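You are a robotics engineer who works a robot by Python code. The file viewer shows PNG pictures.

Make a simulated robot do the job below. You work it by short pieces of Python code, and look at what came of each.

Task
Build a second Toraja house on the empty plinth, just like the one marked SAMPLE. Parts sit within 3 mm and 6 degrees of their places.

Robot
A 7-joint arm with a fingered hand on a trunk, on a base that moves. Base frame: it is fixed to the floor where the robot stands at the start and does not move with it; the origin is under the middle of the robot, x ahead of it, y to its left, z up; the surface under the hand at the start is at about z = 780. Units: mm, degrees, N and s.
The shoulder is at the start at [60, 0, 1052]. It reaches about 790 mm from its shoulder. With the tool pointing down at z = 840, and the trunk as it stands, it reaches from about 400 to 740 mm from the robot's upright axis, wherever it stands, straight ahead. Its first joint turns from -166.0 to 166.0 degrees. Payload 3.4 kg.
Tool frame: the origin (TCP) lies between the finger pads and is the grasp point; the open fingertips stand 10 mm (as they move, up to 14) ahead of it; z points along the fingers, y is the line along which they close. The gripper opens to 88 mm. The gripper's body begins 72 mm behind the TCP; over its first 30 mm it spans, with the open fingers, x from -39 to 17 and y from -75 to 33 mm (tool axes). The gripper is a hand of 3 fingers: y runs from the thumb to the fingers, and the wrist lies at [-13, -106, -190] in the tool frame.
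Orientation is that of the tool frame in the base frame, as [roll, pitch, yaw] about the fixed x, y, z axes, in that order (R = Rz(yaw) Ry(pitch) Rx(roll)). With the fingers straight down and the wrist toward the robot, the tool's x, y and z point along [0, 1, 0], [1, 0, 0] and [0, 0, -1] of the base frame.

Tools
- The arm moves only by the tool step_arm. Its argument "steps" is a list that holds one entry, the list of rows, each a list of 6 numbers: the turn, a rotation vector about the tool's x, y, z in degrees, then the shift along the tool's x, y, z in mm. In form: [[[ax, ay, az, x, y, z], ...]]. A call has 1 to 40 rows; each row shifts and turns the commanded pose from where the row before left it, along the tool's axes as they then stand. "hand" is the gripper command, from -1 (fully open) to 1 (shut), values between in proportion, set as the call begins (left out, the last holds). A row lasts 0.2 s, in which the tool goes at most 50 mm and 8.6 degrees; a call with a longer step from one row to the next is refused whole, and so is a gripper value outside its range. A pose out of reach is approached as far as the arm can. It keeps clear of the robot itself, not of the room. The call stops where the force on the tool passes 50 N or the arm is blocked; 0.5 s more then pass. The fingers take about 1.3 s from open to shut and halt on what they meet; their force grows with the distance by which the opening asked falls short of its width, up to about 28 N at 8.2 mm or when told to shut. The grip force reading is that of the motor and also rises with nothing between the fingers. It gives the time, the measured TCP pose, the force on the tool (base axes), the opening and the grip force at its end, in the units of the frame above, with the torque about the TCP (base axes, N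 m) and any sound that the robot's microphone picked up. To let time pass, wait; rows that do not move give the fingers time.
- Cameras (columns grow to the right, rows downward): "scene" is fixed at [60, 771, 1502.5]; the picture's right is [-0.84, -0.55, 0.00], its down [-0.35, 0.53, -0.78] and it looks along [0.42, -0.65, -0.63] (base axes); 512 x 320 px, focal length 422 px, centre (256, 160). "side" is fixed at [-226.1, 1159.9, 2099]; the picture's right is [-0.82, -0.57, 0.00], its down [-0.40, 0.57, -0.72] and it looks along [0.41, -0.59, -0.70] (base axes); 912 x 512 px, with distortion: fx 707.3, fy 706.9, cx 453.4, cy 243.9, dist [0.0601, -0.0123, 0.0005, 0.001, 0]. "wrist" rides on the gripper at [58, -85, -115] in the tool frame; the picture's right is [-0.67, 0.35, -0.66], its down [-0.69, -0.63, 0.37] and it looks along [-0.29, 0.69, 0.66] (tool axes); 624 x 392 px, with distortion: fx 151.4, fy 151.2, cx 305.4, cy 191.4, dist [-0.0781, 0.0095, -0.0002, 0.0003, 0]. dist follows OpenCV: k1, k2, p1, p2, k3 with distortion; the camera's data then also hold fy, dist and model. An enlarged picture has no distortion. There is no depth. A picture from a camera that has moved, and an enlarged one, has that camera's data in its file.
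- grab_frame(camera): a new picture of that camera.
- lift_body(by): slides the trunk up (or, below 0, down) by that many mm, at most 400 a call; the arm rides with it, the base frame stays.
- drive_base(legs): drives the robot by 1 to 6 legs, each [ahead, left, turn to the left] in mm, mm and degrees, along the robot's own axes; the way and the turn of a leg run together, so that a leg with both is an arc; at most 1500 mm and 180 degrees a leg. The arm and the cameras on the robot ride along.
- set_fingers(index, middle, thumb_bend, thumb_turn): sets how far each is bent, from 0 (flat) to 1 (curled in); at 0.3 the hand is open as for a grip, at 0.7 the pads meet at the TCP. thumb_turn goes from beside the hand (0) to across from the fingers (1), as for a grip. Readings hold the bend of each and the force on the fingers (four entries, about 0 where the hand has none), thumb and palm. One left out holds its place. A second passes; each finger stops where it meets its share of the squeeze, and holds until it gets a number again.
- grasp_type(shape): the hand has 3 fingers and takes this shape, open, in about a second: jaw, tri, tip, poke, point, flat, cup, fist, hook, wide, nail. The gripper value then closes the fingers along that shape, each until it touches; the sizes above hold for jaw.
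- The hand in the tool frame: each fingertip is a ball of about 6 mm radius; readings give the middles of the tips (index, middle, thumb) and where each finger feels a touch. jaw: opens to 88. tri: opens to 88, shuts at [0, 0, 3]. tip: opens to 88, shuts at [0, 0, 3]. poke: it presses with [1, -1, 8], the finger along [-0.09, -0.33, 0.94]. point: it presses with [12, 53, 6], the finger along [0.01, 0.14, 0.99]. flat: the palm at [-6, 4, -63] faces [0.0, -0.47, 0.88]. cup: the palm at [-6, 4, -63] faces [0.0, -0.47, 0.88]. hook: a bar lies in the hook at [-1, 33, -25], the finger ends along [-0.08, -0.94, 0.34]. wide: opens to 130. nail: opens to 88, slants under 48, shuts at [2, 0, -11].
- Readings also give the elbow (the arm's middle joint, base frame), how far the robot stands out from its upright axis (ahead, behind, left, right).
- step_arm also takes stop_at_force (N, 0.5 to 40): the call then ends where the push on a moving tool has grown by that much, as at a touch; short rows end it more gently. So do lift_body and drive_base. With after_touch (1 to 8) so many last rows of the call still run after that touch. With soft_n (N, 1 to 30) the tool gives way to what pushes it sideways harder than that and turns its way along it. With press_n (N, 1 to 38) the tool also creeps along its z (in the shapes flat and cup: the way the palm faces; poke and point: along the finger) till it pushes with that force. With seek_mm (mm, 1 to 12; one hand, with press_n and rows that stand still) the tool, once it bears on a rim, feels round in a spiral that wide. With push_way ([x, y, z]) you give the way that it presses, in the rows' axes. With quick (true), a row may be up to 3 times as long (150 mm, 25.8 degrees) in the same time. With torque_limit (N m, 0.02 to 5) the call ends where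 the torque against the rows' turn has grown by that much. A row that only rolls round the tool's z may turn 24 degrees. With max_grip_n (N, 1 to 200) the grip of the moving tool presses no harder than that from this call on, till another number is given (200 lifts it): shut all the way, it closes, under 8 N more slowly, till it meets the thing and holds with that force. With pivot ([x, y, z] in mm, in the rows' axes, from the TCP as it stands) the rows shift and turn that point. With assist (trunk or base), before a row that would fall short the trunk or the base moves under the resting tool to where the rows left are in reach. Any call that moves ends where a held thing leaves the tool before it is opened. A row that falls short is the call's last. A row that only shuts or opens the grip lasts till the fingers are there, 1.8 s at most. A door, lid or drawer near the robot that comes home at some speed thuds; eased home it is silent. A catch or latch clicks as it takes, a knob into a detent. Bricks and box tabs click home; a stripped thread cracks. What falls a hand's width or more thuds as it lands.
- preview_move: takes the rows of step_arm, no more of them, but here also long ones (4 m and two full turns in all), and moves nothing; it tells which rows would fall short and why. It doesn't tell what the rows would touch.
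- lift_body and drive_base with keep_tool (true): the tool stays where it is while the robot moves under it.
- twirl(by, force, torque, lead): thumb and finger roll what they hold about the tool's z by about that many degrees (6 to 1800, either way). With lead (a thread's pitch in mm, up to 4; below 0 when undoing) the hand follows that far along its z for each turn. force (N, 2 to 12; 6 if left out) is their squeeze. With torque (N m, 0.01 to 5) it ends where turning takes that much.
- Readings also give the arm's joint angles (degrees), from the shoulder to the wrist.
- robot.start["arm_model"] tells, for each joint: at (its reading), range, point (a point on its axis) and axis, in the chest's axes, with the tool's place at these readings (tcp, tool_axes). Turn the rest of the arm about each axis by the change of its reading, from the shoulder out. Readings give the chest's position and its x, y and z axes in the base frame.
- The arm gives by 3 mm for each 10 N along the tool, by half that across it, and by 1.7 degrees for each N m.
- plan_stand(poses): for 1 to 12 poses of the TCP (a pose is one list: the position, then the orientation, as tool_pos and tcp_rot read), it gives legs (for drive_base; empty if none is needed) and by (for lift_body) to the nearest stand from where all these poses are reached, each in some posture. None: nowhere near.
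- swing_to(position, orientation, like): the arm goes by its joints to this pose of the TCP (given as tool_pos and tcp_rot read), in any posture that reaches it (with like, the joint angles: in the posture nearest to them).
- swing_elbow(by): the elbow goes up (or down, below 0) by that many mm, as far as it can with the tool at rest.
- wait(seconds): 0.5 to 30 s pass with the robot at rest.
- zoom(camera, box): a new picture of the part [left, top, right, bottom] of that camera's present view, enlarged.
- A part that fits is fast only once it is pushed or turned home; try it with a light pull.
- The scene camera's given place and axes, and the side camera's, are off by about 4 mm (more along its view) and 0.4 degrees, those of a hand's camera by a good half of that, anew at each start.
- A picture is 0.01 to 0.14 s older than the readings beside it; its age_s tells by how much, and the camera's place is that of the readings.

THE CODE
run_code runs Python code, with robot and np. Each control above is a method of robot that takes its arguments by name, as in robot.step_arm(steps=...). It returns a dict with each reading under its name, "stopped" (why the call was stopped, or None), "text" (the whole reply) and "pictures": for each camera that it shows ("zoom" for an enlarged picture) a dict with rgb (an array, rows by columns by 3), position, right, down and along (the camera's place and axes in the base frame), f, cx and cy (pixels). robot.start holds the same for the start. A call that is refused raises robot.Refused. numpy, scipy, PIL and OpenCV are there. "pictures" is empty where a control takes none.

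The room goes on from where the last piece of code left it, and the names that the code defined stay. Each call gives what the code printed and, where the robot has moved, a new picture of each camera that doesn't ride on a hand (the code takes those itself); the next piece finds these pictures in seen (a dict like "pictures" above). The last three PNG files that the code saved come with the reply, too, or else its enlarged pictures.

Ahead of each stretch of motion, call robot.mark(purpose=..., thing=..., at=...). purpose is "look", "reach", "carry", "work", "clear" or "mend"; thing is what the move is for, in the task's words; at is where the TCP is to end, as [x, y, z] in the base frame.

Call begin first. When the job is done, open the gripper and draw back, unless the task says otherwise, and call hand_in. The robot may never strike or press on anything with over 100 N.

Request:
begin()

```text
The code runs in /workdir/runs/start0.
t: 0.0
tool_pos: [461.3, -56.7, 1115.1]
tcp_rot: [179.9, 0.0, 89.9]
force: [0.7, 1.0, 0.6]
ft_torque: [-0.04, -0.01, -0.01]
finger_gap: 87.6
finger_force: 0.0
shape: jaw
bend: [0.3, 0.3, 0.3, 0.97]
finger forces: [0.0, 0.0, 0.1, 0.0, 0.0, 0.0]
fingertips: [[4.8, 49.0, 2.3], [-8.9, 50.5, 3.3], [0.0, -49.8, 1.0]]
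joint angles: [7.3, -9.3, -5.3, 107.4, 9.5, 45.9, -17.2]
elbow: [49.9, 0.3, 1315.5]
trunk travel left (down, up): [-525.0, 65.0]
robot x, y, heading: [-0.5, 1.5, 0.1]
stands out: [525.0, 245.0, 237.0, 236.0]
chest position: [-0.5, 0.2, 1051.8]
chest axes: [[1.0, 0.0, 0.0005], [0.0, 1.0, -0.0005], [-0.0005, 0.0005, 1.0]]
at 0 s; pictures: scene, side
```

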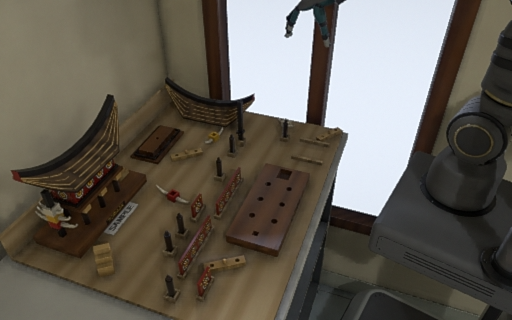

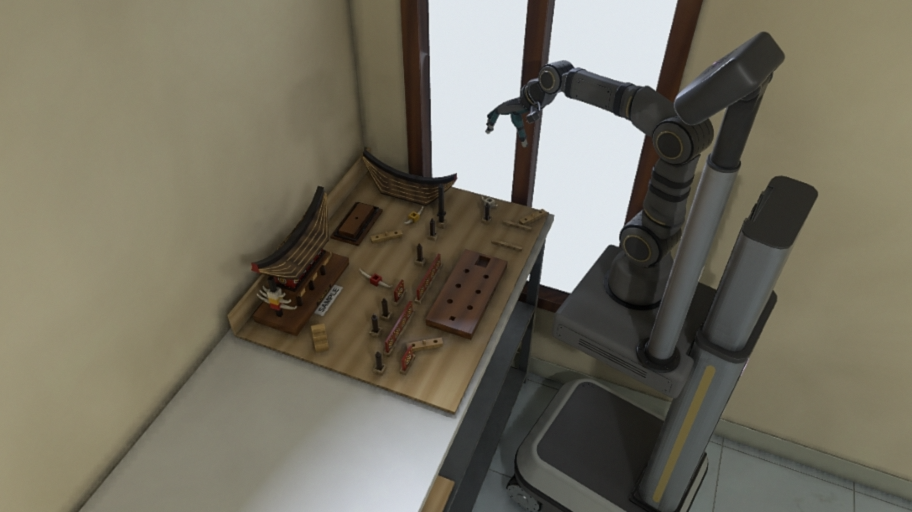

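```python
import numpy as np, cv2, json
from PIL import Image
print(robot.start.keys())
print(robot.start['text'])
print(robot.start['arm_model'])
for k,p in robot.start['pictures'].items():
    print(k,{a:(b if a!='rgb' else b.shape) for a,b in p.items()})
r=robot.zoom(camera='scene',box=[0,80,170,270])
print({a:(b if a!='rgb' else b.shape) for a,b in r['pictures']['zoom'].items()})
r2=robot.zoom(camera='side',box=[230,170,380,350])
r3=robot.grab_frame(camera='wrist')
print({a:(b if a!='rgb' else b.shape) for a,b in r3['pictures']['wrist'].items()})
Image.fromarray(r['pictures']['zoom']['rgb']).save('a.png')
Image.fromarray(r2['pictures']['zoom']['rgb']).save('b.png')
Image.fromarray(r3['pictures']['wrist']['rgb']).save('c.png')
```

```text
dict_keys(['stopped', 'text', 't', 'tool_pos', 'tcp_rot', 'force', 'ft_torque', 'finger_gap', 'finger_force', 'shape', 'bend', 'finger forces', 'fingertips', 'joint angles', 'elbow', 'trunk travel left (down, up)', 'robot x, y, heading', 'stands out', 'chest position', 'chest axes', 'pictures', 'arm_model'])
t: 0.0
tool_pos: [461.3, -56.7, 1115.1]
tcp_rot: [179.9, 0.0, 89.9]
force: [0.7, 1.0, 0.6]
ft_torque: [-0.04, -0.01, -0.01]
finger_gap: 87.6
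finger_force: 0.0
shape: jaw
bend: [0.3, 0.3, 0.3, 0.97]
finger forces: [0.0, 0.0, 0.1, 0.0, 0.0, 0.0]
fingertips: [[4.8, 49.0, 2.3], [-8.9, 50.5, 3.3], [0.0, -49.8, 1.0]]
joint angles: [7.3, -9.3, -5.3, 107.4, 9.5, 45.9, -17.2]
elbow: [49.9, 0.3, 1315.5]
trunk travel left (down, up): [-525.0, 65.0]
robot x, y, heading: [-0.5, 1.5, 0.1]
stands out: [525.0, 245.0, 237.0, 236.0]
chest position: [-0.5, 0.2, 1051.8]
chest axes: [[1.0, 0.0, 0.0005], [0.0, 1.0, -0.0005], [-0.0005, 0.0005, 1.0]]
{'at': [7.31, -9.29, -5.31, 107.44, 9.52, 45.94, -17.24], 'range': [[-164.0, 164.0], [-84.0, 118.0], [-147.0, 147.0], [2.0, 147.0], [-164.0, 164.0], [-115.0, 115.0], [-172.0, 172.0]], 'point': [[60.5, -0.4, -153.2], [60.6, -0.5, 0.3], [48.1, 1.1, 77.4], [52.0, -2.7, 262.8], [152.7, -25.4, 282.5], [356.9, -70.4, 252.3], [399.0, -70.4, 196.3]], 'axis': [[-0.0005, 0.0005, -1.0], [0.1273, 0.9919, 0.0004], [-0.1596, 0.0201, 0.987], [0.2173, 0.976, 0.0153], [0.9665, -0.213, -0.143], [0.2369, 0.955, 0.1787], [0.6014, 0.0003, -0.799]], 'slides': [False, False, False, False, False, False, False], 'tcp': [462.7, -57.6, 62.4], 'tool_axes': [[0.0, 1.0, 0.0005], [1.0, 0.0, -0.0006], [-0.0006, 0.0005, -1.0]]}
scene {'position': array([  60. ,  771. , 1502.5]), 'right': array([-0.837 , -0.5473,  0.    ]), 'down': array([-0.3451,  0.5278, -0.7761]), 'along': array([ 0.4247, -0.6495, -0.6307]), 'f': 421.8, 'cx': 256.0, 'cy': 160.0, 'age_s': 0.049, 'rgb': (320, 512, 3)}
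wrist {'position': array([ 375.5,    1.9, 1228. ]), 'right': array([ 0.3498, -0.6691,  0.6557]), 'down': array([-0.6292, -0.6864, -0.3646]), 'along': array([ 0.6941, -0.285 , -0.6612]), 'f': 151.4, 'cx': 305.4, 'cy': 191.4, 'fy': 151.2, 'dist': array([-0.0781,  0.0095, -0.0002,  0.0003,  0.    ]), 'model': 'radial', 'age_s': 0.048, 'rgb': (392, 624, 3)}
side {'position': array([-226.1, 1159.9, 2099. ]), 'right': array([-0.82  , -0.5724,  0.    ]), 'down': array([-0.3988,  0.5712, -0.7174]), 'along': array([ 0.4106, -0.5882, -0.6967]), 'f': 707.3, 'cx': 453.4, 'cy': 243.9, 'fy': 706.9, 'dist': array([ 0.0601, -0.0123,  0.0005,  0.001 ,  0.    ]), 'model': 'radial', 'age_s': 0.044, 'rgb': (512, 912, 3)}
{'position': array([  60. ,  771. , 1502.5]), 'right': array([-0.837 , -0.5473,  0.    ]), 'down': array([-0.3451,  0.5278, -0.7761]), 'along': array([ 0.4247, -0.6495, -0.6307]), 'f': 710.4, 'cx': 431.2, 'cy': 134.7, 'age_s': 0.049, 'rgb': (320, 512, 3)}
{'position': array([ 375.5,    1.9, 1228. ]), 'right': array([ 0.3498, -0.6691,  0.6557]), 'down': array([-0.6292, -0.6864, -0.3646]), 'along': array([ 0.6941, -0.285 , -0.6612]), 'f': 151.4, 'cx': 305.4, 'cy': 191.4, 'fy': 151.2, 'dist': array([-0.0781,  0.0095, -0.0002,  0.0003,  0.    ]), 'model': 'radial', 'age_s': 0.048, 'rgb': (392, 624, 3)}
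at 0 s; pictures: a.png, b.png, c.png
```

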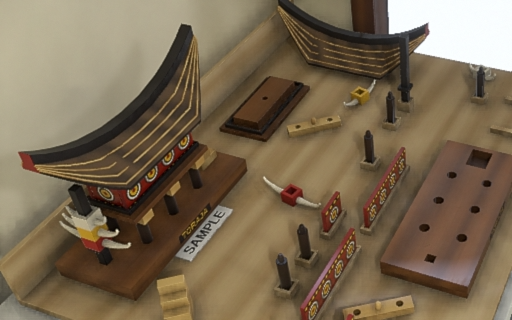

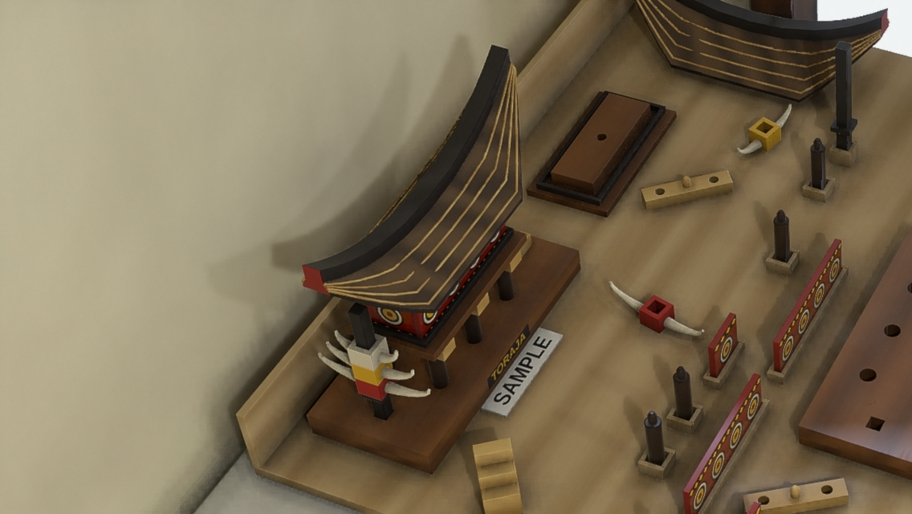

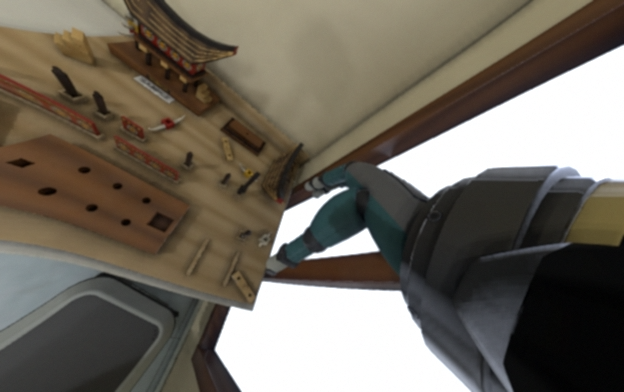

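```python
import time
def mosaic(cam, box, S=6):
    p0=robot.start['pictures'][cam]
    H,W=p0['rgb'].shape[:2]
    l,t,r,b=box
    out=np.zeros(((b-t)*S,(r-l)*S,3),np.float32); wt=np.zeros(out.shape[:2],np.float32)
    f=p0['f']*S
    cx=(p0['cx']-l)*S; cy=(p0['cy']-t)*S
    w=W/S; h=H/S
    xs=np.arange(l,r-w*0.1,w*0.85); ys=np.arange(t,b-h*0.1,h*0.85)
    zs=[]
    for y in ys:
        for x in xs:
            x0=min(x,W-w); y0=min(y,H-h)
            z=robot.zoom(camera=cam,box=[float(x0),float(y0),float(x0+w),float(y0+h)])['pictures']['zoom']
            zs.append(z)
            s=f/z['f']
            M=np.array([[s,0,cx-s*z['cx']],[0,s,cy-s*z['cy']]])
            hh,ww=z['rgb'].shape[:2]
            wy=np.minimum(np.arange(hh)+1,hh-np.arange(hh)); wx=np.minimum(np.arange(ww)+1,ww-np.arange(ww))
            wm=np.minimum(np.minimum.outer(wy,wx),30).astype(np.float32)
            a=cv2.warpAffine(z['rgb'].astype(np.float32),M,(out.shape[1],out.shape[0]),flags=cv2.INTER_CUBIC,borderMode=cv2.BORDER_REPLICATE)
            m=cv2.warpAffine(wm,M,(out.shape[1],out.shape[0]))
            out+=a*m[...,None]; wt+=m
    print(cam,len(zs),[ (z['f'],z['cx'],z['cy']) for z in zs[:3]])
    img=np.clip(out/np.maximum(wt,1e-6)[...,None],0,255).astype(np.uint8)
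    return dict(rgb=img,position=p0['position'],right=p0['right'],down=p0['down'],along=p0['along'],f=f,cx=cx,cy=cy)
t0=time.time()
SC=mosaic('scene',[0,60,360,320])
SD=mosaic('side',[220,140,570,420])
print(time.time()-t0)
Image.fromarray(SC['rgb']).save('SC0.png'); Image.fromarray(SD['rgb']).save('SD0.png')
```

```text
scene 30 [(2531.9, 1536.6, 600.3), (2528.9, 1100.1, 599.8), (2531.9, 665.7, 600.3)]
side 12 [(4262.6, 1400.6, 625.6), (4247.9, 625.0, 624.3), (4262.6, -150.1, 625.6)]
51.07758378982544
at 0 s; pictures: none, as the robot has not moved
```

View /workdir/runs/start0/SC0.png

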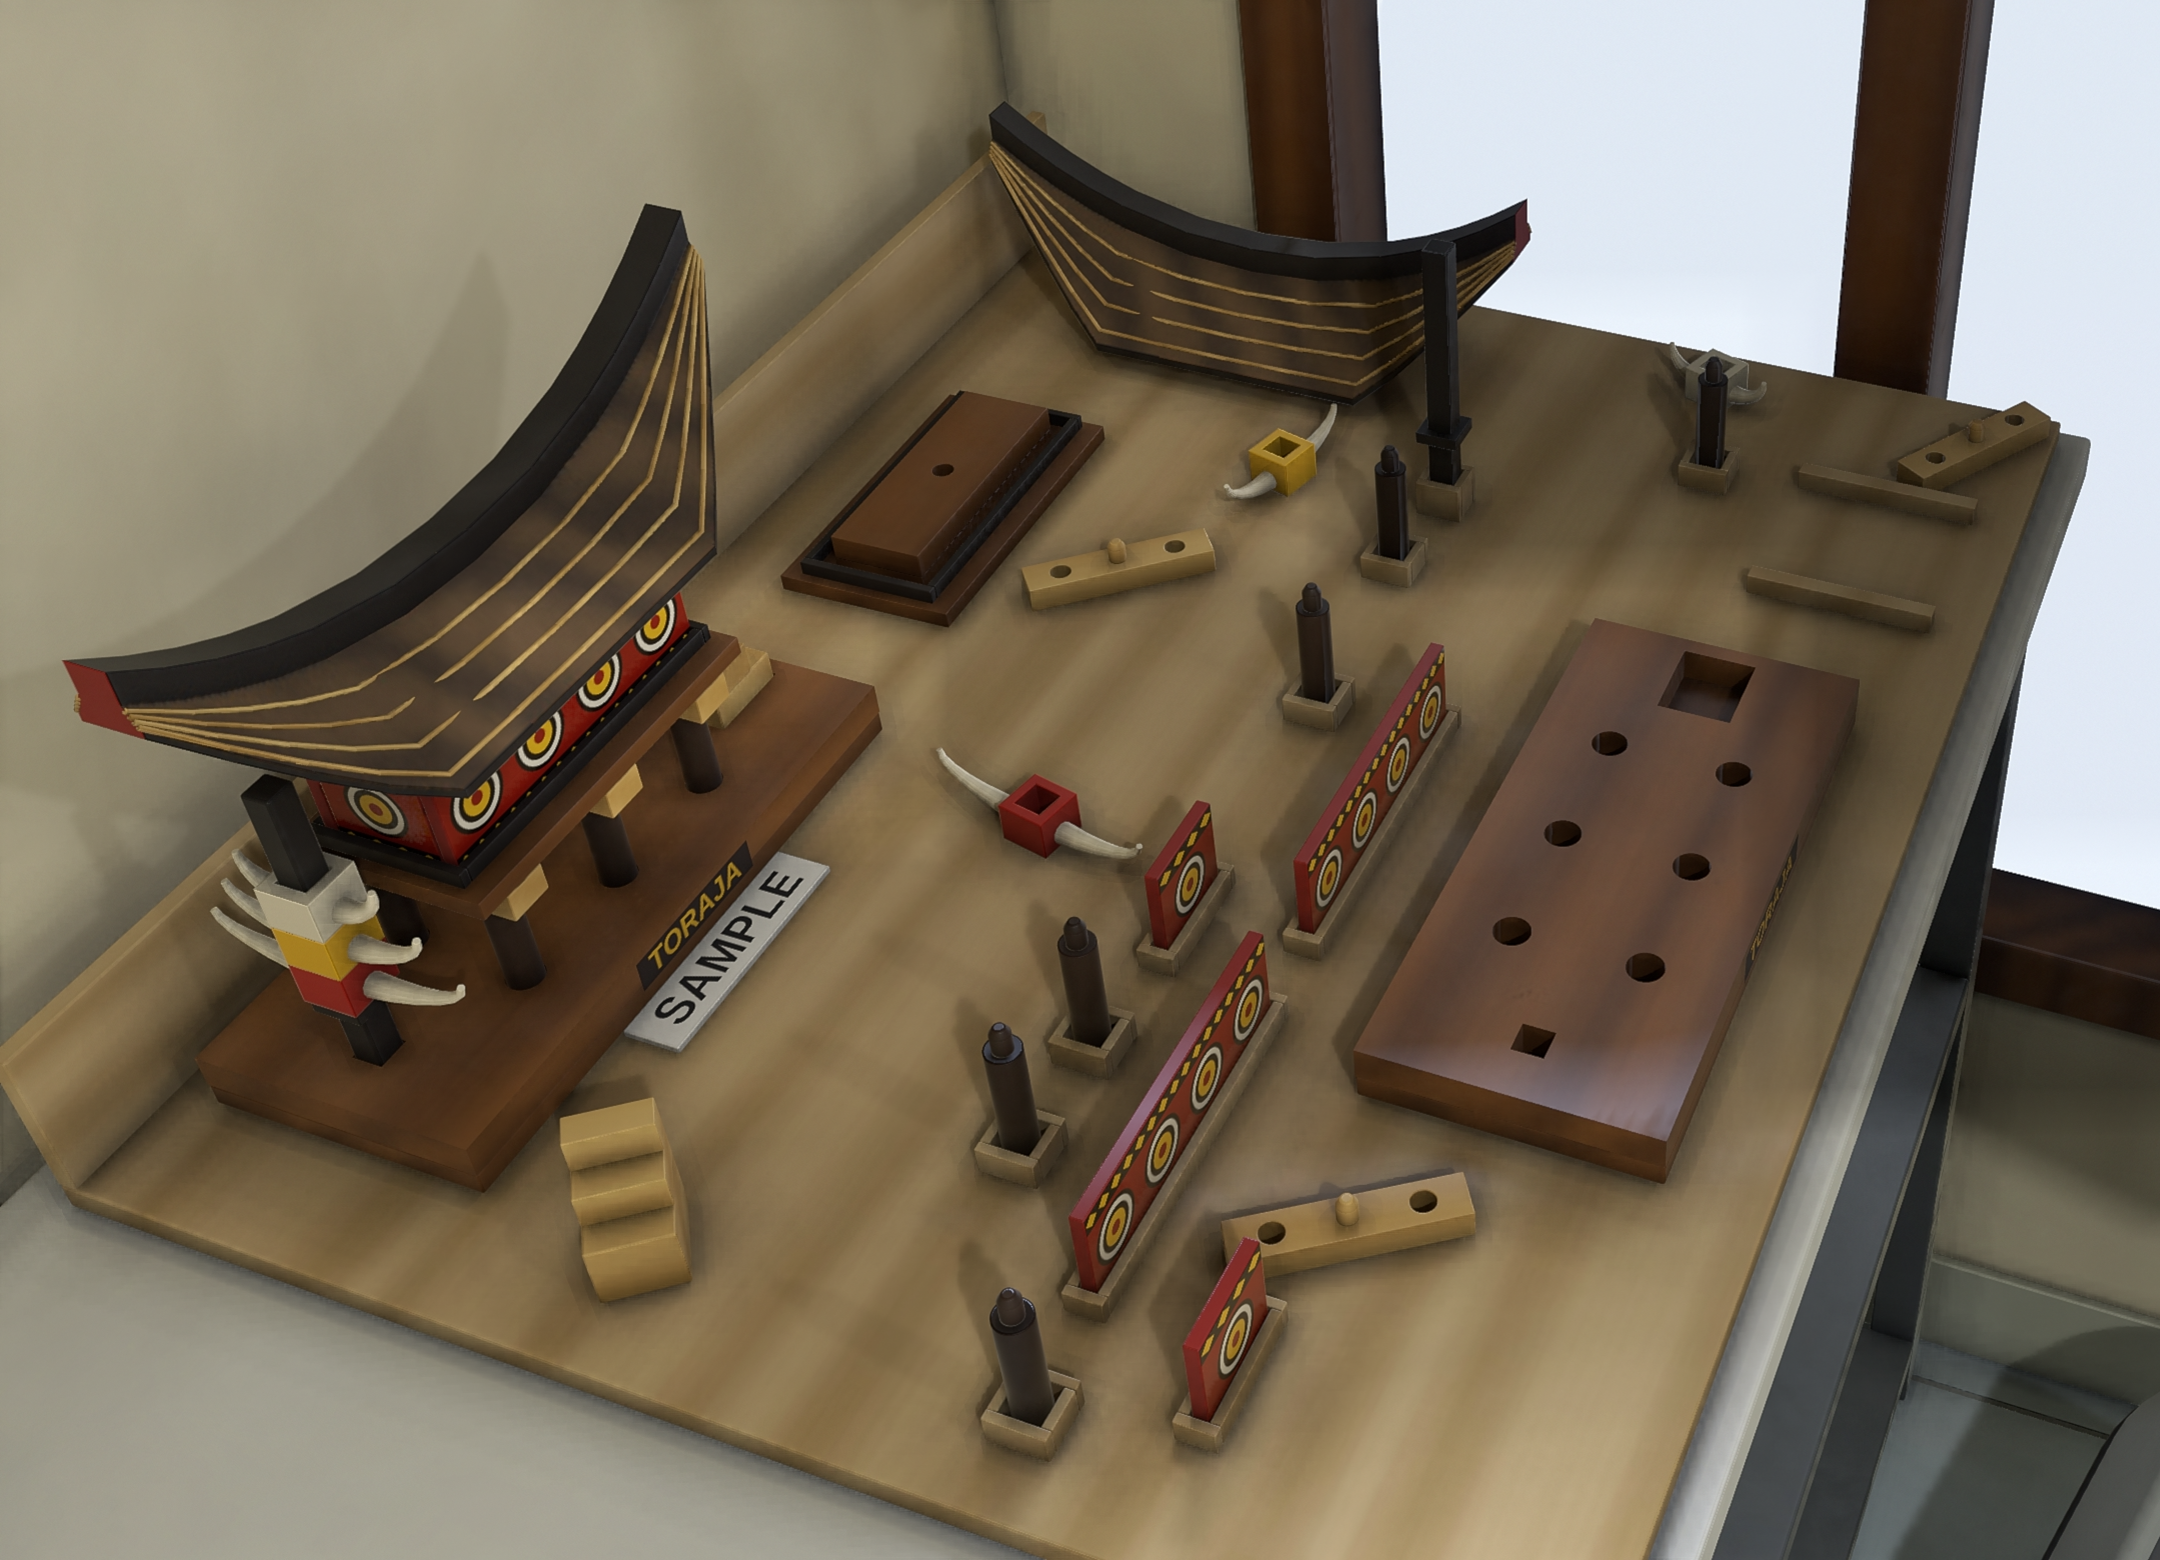

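View /workdir/runs/start0/SD0.png

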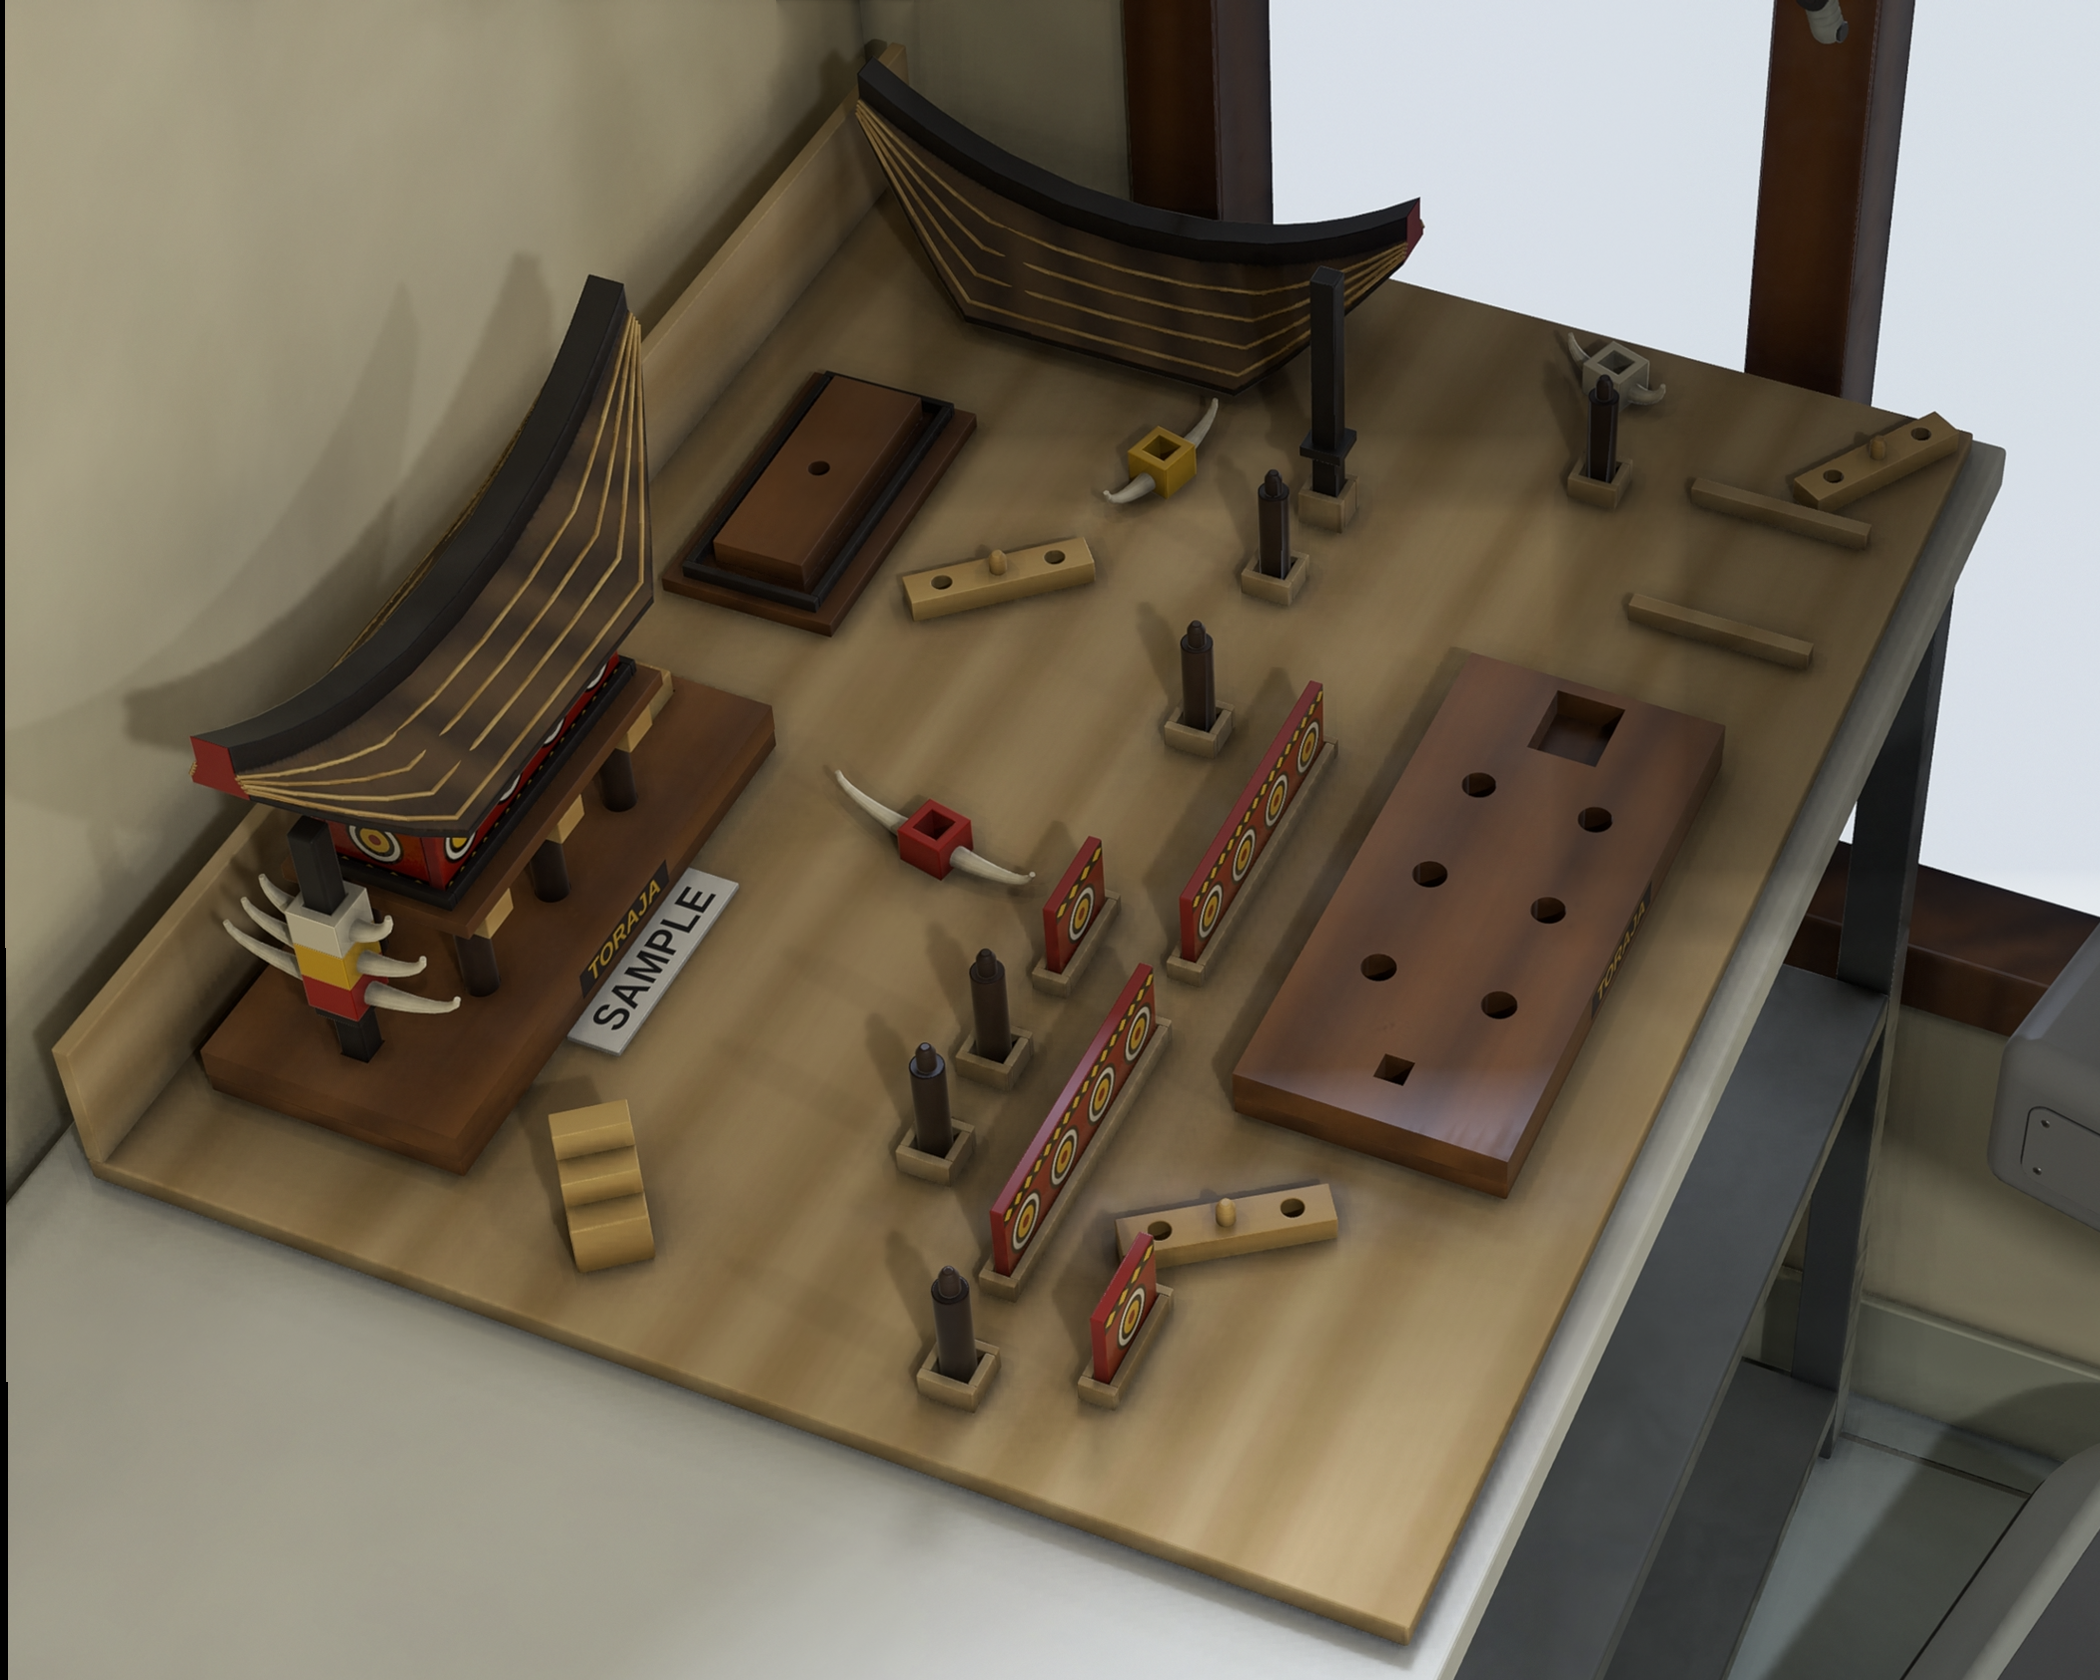

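```python
zs=[]
for i,box in enumerate([[100,20,244,130],[40,100,200,260],[170,170,300,320]]):
    z=robot.zoom(camera='wrist',box=box)['pictures']['zoom']; zs.append(z)
    print({a:(b if a!='rgb' else b.shape) for a,b in z.items()})
    Image.fromarray(z['rgb']).resize((1248,784),Image.BICUBIC).save(f'w{i}.png')
```

```text
{'position': array([ 375.5,    1.9, 1228. ]), 'right': array([ 0.3498, -0.6691,  0.6557]), 'down': array([-0.6292, -0.6864, -0.3646]), 'along': array([ 0.6941, -0.285 , -0.6612]), 'f': 416.9, 'cx': 735.7, 'cy': 562.1, 'age_s': 0.048, 'rgb': (388, 624, 3)}
{'position': array([ 375.5,    1.9, 1228. ]), 'right': array([ 0.3498, -0.6691,  0.6557]), 'down': array([-0.6292, -0.6864, -0.3646]), 'along': array([ 0.6941, -0.285 , -0.6612]), 'f': 309.1, 'cx': 747.0, 'cy': 221.1, 'age_s': 0.048, 'rgb': (388, 624, 3)}
{'position': array([ 375.5,    1.9, 1228. ]), 'right': array([ 0.3498, -0.6691,  0.6557]), 'down': array([-0.6292, -0.6864, -0.3646]), 'along': array([ 0.6941, -0.285 , -0.6612]), 'f': 348.1, 'cx': 494.6, 'cy': 52.6, 'age_s': 0.048, 'rgb': (388, 624, 3)}
at 0 s; pictures: w0.png, w1.png, w2.png
```

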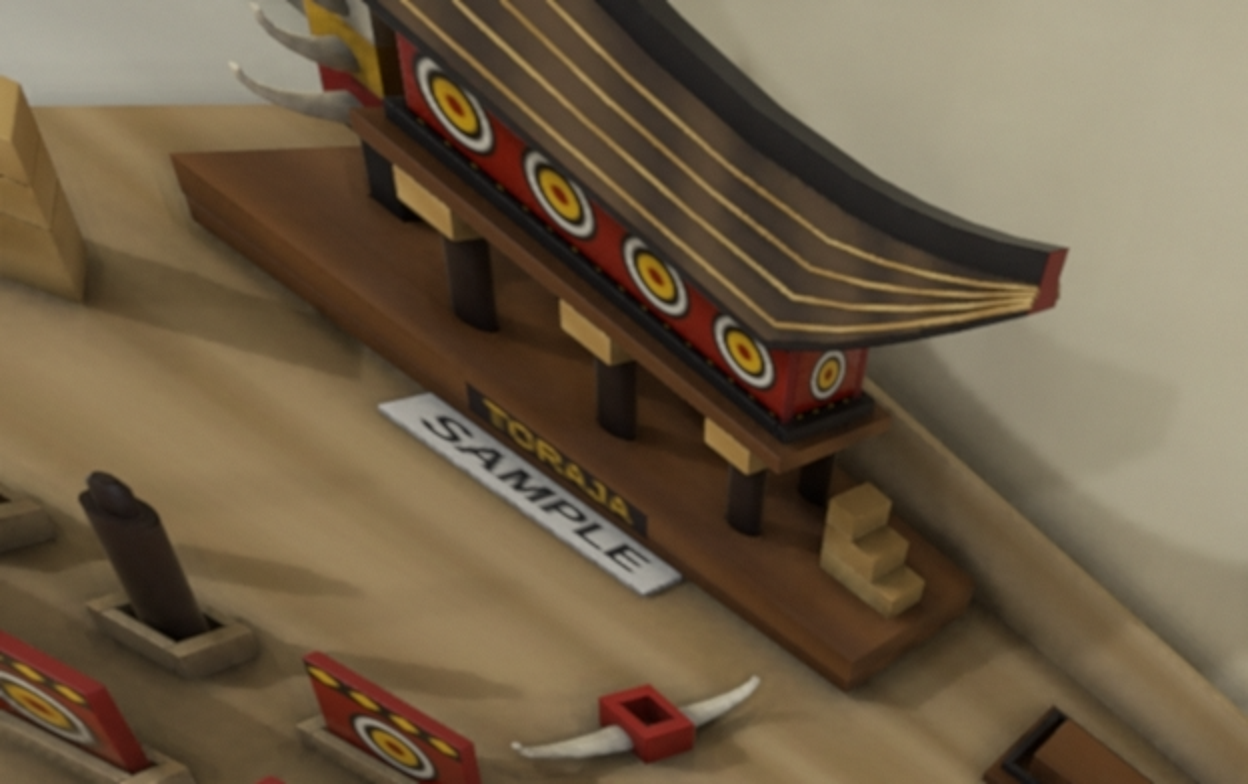

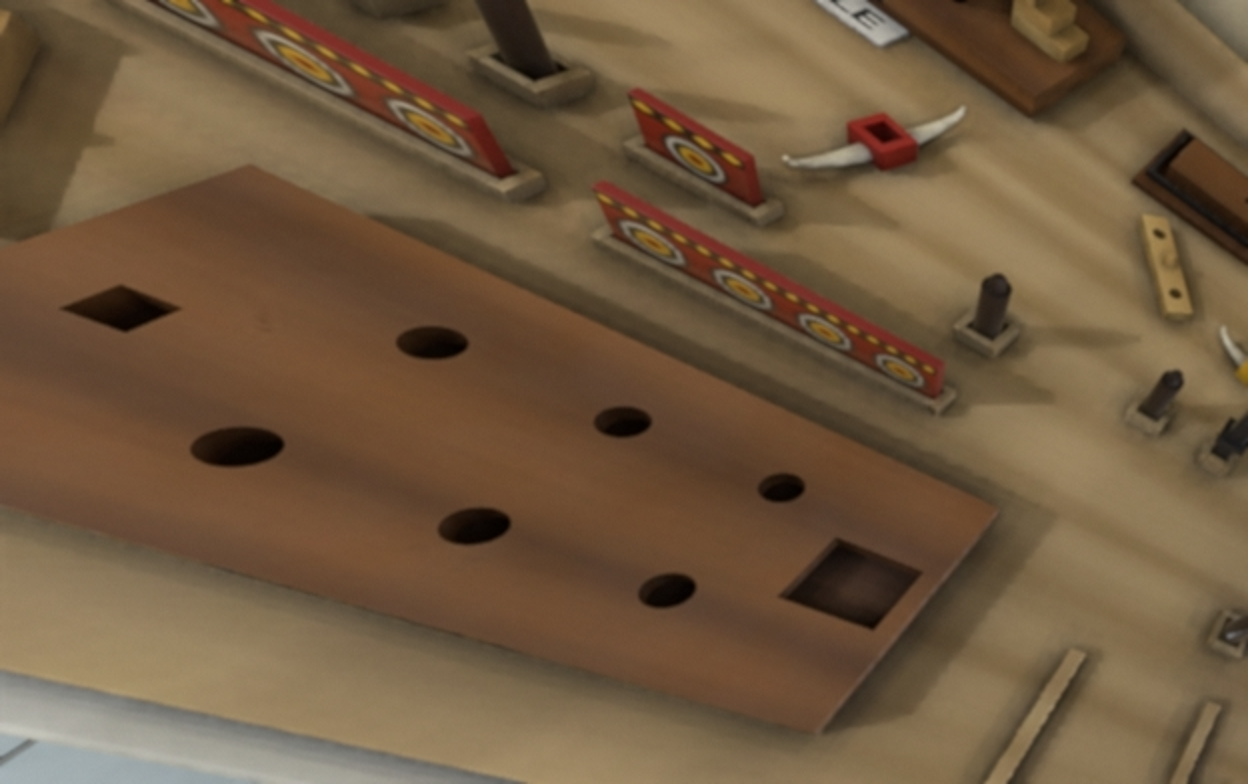

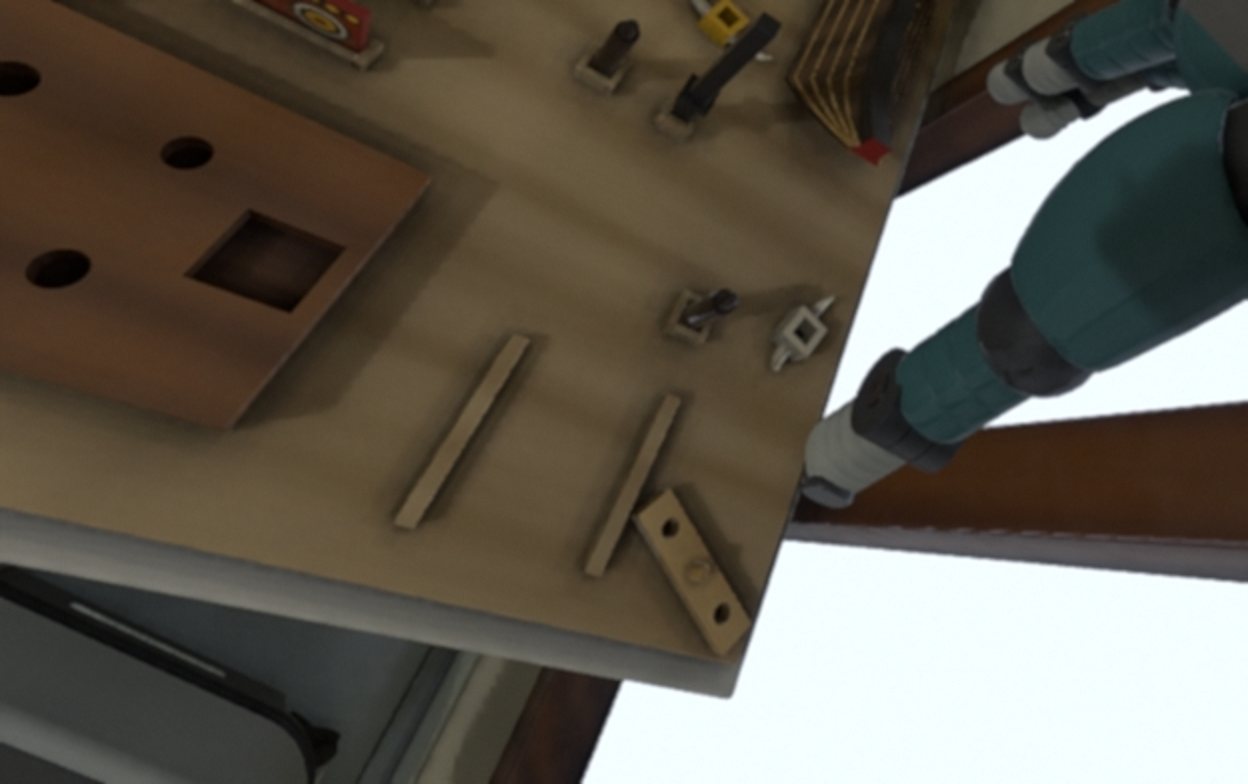

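```python
src=r'''
import numpy as np, cv2
from PIL import Image, ImageDraw
from scipy.spatial.transform import Rotation as Rot
from scipy.optimize import least_squares
def Rc(c):
    R=np.array([c['right'],c['down'],c['along']],float)
    u,s,vt=np.linalg.svd(R); return u@vt
def proj(c,P):
    P=np.asarray(P,float); q=(P-c['position'])@Rc(c).T
    x=q[...,0]/q[...,2]; y=q[...,1]/q[...,2]
    if 'dist' in c:
        k1,k2,p1,p2,k3=c['dist']; r2=x*x+y*y; d=1+k1*r2+k2*r2**2+k3*r2**3
        x,y=x*d+2*p1*x*y+p2*(r2+2*x*x), y*d+p1*(r2+2*y*y)+2*p2*x*y
    return np.stack([c['f']*x+c['cx'],c.get('fy',c['f'])*y+c['cy']],-1)
def ray(c,px):
    px=np.asarray(px,float)
    d=np.stack([(px[...,0]-c['cx'])/c['f'],(px[...,1]-c['cy'])/c['f'],np.ones(px.shape[:-1])],-1)@Rc(c)
    return d/np.linalg.norm(d,axis=-1,keepdims=True)
def onz(c,px,z):
    d=ray(c,px); t=(z-c['position'][2])/d[...,2]
    return c['position']+d*np.asarray(t)[...,None]
def tri(obs):
    A=np.zeros((3,3)); b=np.zeros(3)
    for c,px in obs:
        d=ray(c,px); M=np.eye(3)-np.outer(d,d); A+=M; b+=M@c['position']
    P=np.linalg.solve(A,b)
    res=[np.linalg.norm(np.cross(P-c['position'],ray(c,px))) for c,px in obs]
    return P,np.round(res,2)
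def K(c): return np.array([[c['f'],0,c['cx']],[0,c['f'],c['cy']],[0,0,1.]])
def virt(pos,P,f,W,H,up=(0,0,1)):
    a=np.asarray(P,float)-pos; a/=np.linalg.norm(a)
    r=np.cross(a,up); r/=np.linalg.norm(r); d=np.cross(a,r)
    return dict(position=np.array(pos,float),right=r,down=d,along=a,f=f,cx=W/2,cy=H/2,W=W,H=H)
def warp(tiles,v):
    W,H=v['W'],v['H']
    out=np.zeros((H,W,3),np.float32); wt=np.zeros((H,W),np.float32)
    for z in tiles:
        M=K(v)@Rc(v)@Rc(z).T@np.linalg.inv(K(z))
        hh,ww=z['rgb'].shape[:2]
        wy=np.minimum(np.arange(hh)+1,hh-np.arange(hh)); wx=np.minimum(np.arange(ww)+1,ww-np.arange(ww))
        wm=np.minimum(np.minimum.outer(wy,wx),30).astype(np.float32)
        a=cv2.warpPerspective(z['rgb'].astype(np.float32),M,(W,H),flags=cv2.INTER_CUBIC,borderMode=cv2.BORDER_REPLICATE)
        m=cv2.warpPerspective(wm,M,(W,H))
        out+=a*m[...,None]; wt+=m
    v=dict(v); v['rgb']=np.clip(out/np.maximum(wt,1e-6)[...,None],0,255).astype(np.uint8)
    return v
def gam(im,g=0.7): return (255*(im/255.)**g).astype(np.uint8)
def crop(c,ctr,half,s=4,g=0.7,pts=None,lines=None,tick=20):
    if np.isscalar(half): half=(half,half)
    x0=int(round(ctr[0]-half[0])); y0=int(round(ctr[1]-half[1])); w=int(2*half[0]*s); h=int(2*half[1]*s)
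    M=np.array([[s,0,-x0*s],[0,s,-y0*s]],float)
    im=cv2.warpAffine(gam(c['rgb'],g),M,(w,h),flags=cv2.INTER_CUBIC)
    T=lambda p:(int(round((p[0]-x0)*s*16)),int(round((p[1]-y0)*s*16)))
    if tick:
        for x in range((x0//tick+1)*tick,x0+int(2*half[0]),tick):
            X=int((x-x0)*s); cv2.line(im,(X,0),(X,8),(0,255,255),1); cv2.putText(im,str(x),(X-14,20),0,0.35,(0,255,255),1)
        for y in range((y0//tick+1)*tick,y0+int(2*half[1]),tick):
            Y=int((y-y0)*s); cv2.line(im,(0,Y),(8,Y),(0,255,255),1); cv2.putText(im,str(y),(10,Y+4),0,0.35,(0,255,255),1)
    if lines is not None:
        for L in lines:
            q=proj(c,np.array(L,float))
            for a,b in zip(q[:-1],q[1:]): cv2.line(im,T(a),T(b),(0,255,0),1,cv2.LINE_AA,4)
    if pts is not None:
        for P in pts:
            q=proj(c,P) if len(P)==3 else P
            cv2.circle(im,T(q),32,(255,0,255),-1,cv2.LINE_AA,4)
    return im
def save(n,im): Image.fromarray(im).save(n)
def hst(ims):
    h=max(i.shape[0] for i in ims); return np.hstack([np.pad(i,((0,h-i.shape[0]),(0,4),(0,0))) for i in ims])
def vst(ims):
    w=max(i.shape[1] for i in ims); return np.vstack([np.pad(i,((0,4),(0,w-i.shape[1]),(0,0))) for i in ims])
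'''
open('h.py','w').write(src); exec(src)
np.set_printoptions(precision=2,suppress=True,linewidth=150)
t0=time.time()
wt0=[]
for y in range(0,330,50):
    for x in range(0,300,80):
        wt0.append(robot.zoom(camera='wrist',box=[x,y,x+104,y+65])['pictures']['zoom'])
print(time.time()-t0,[round(z['f']) for z in wt0])
W0=warp(wt0,virt(wt0[0]['position'],[560,0,780],1000,2200,1500))
save('W0.png',gam(W0['rgb'],0.8))
```

```text
18.7287118434906 [705, 676, 635, 679, 734, 683, 694, 770, 751, 675, 783, 850, 758, 683, 812, 886, 753, 676, 797, 868, 746, 677, 724, 800, 712, 673, 646, 706]
at 0 s; pictures: none, as the robot has not moved
```

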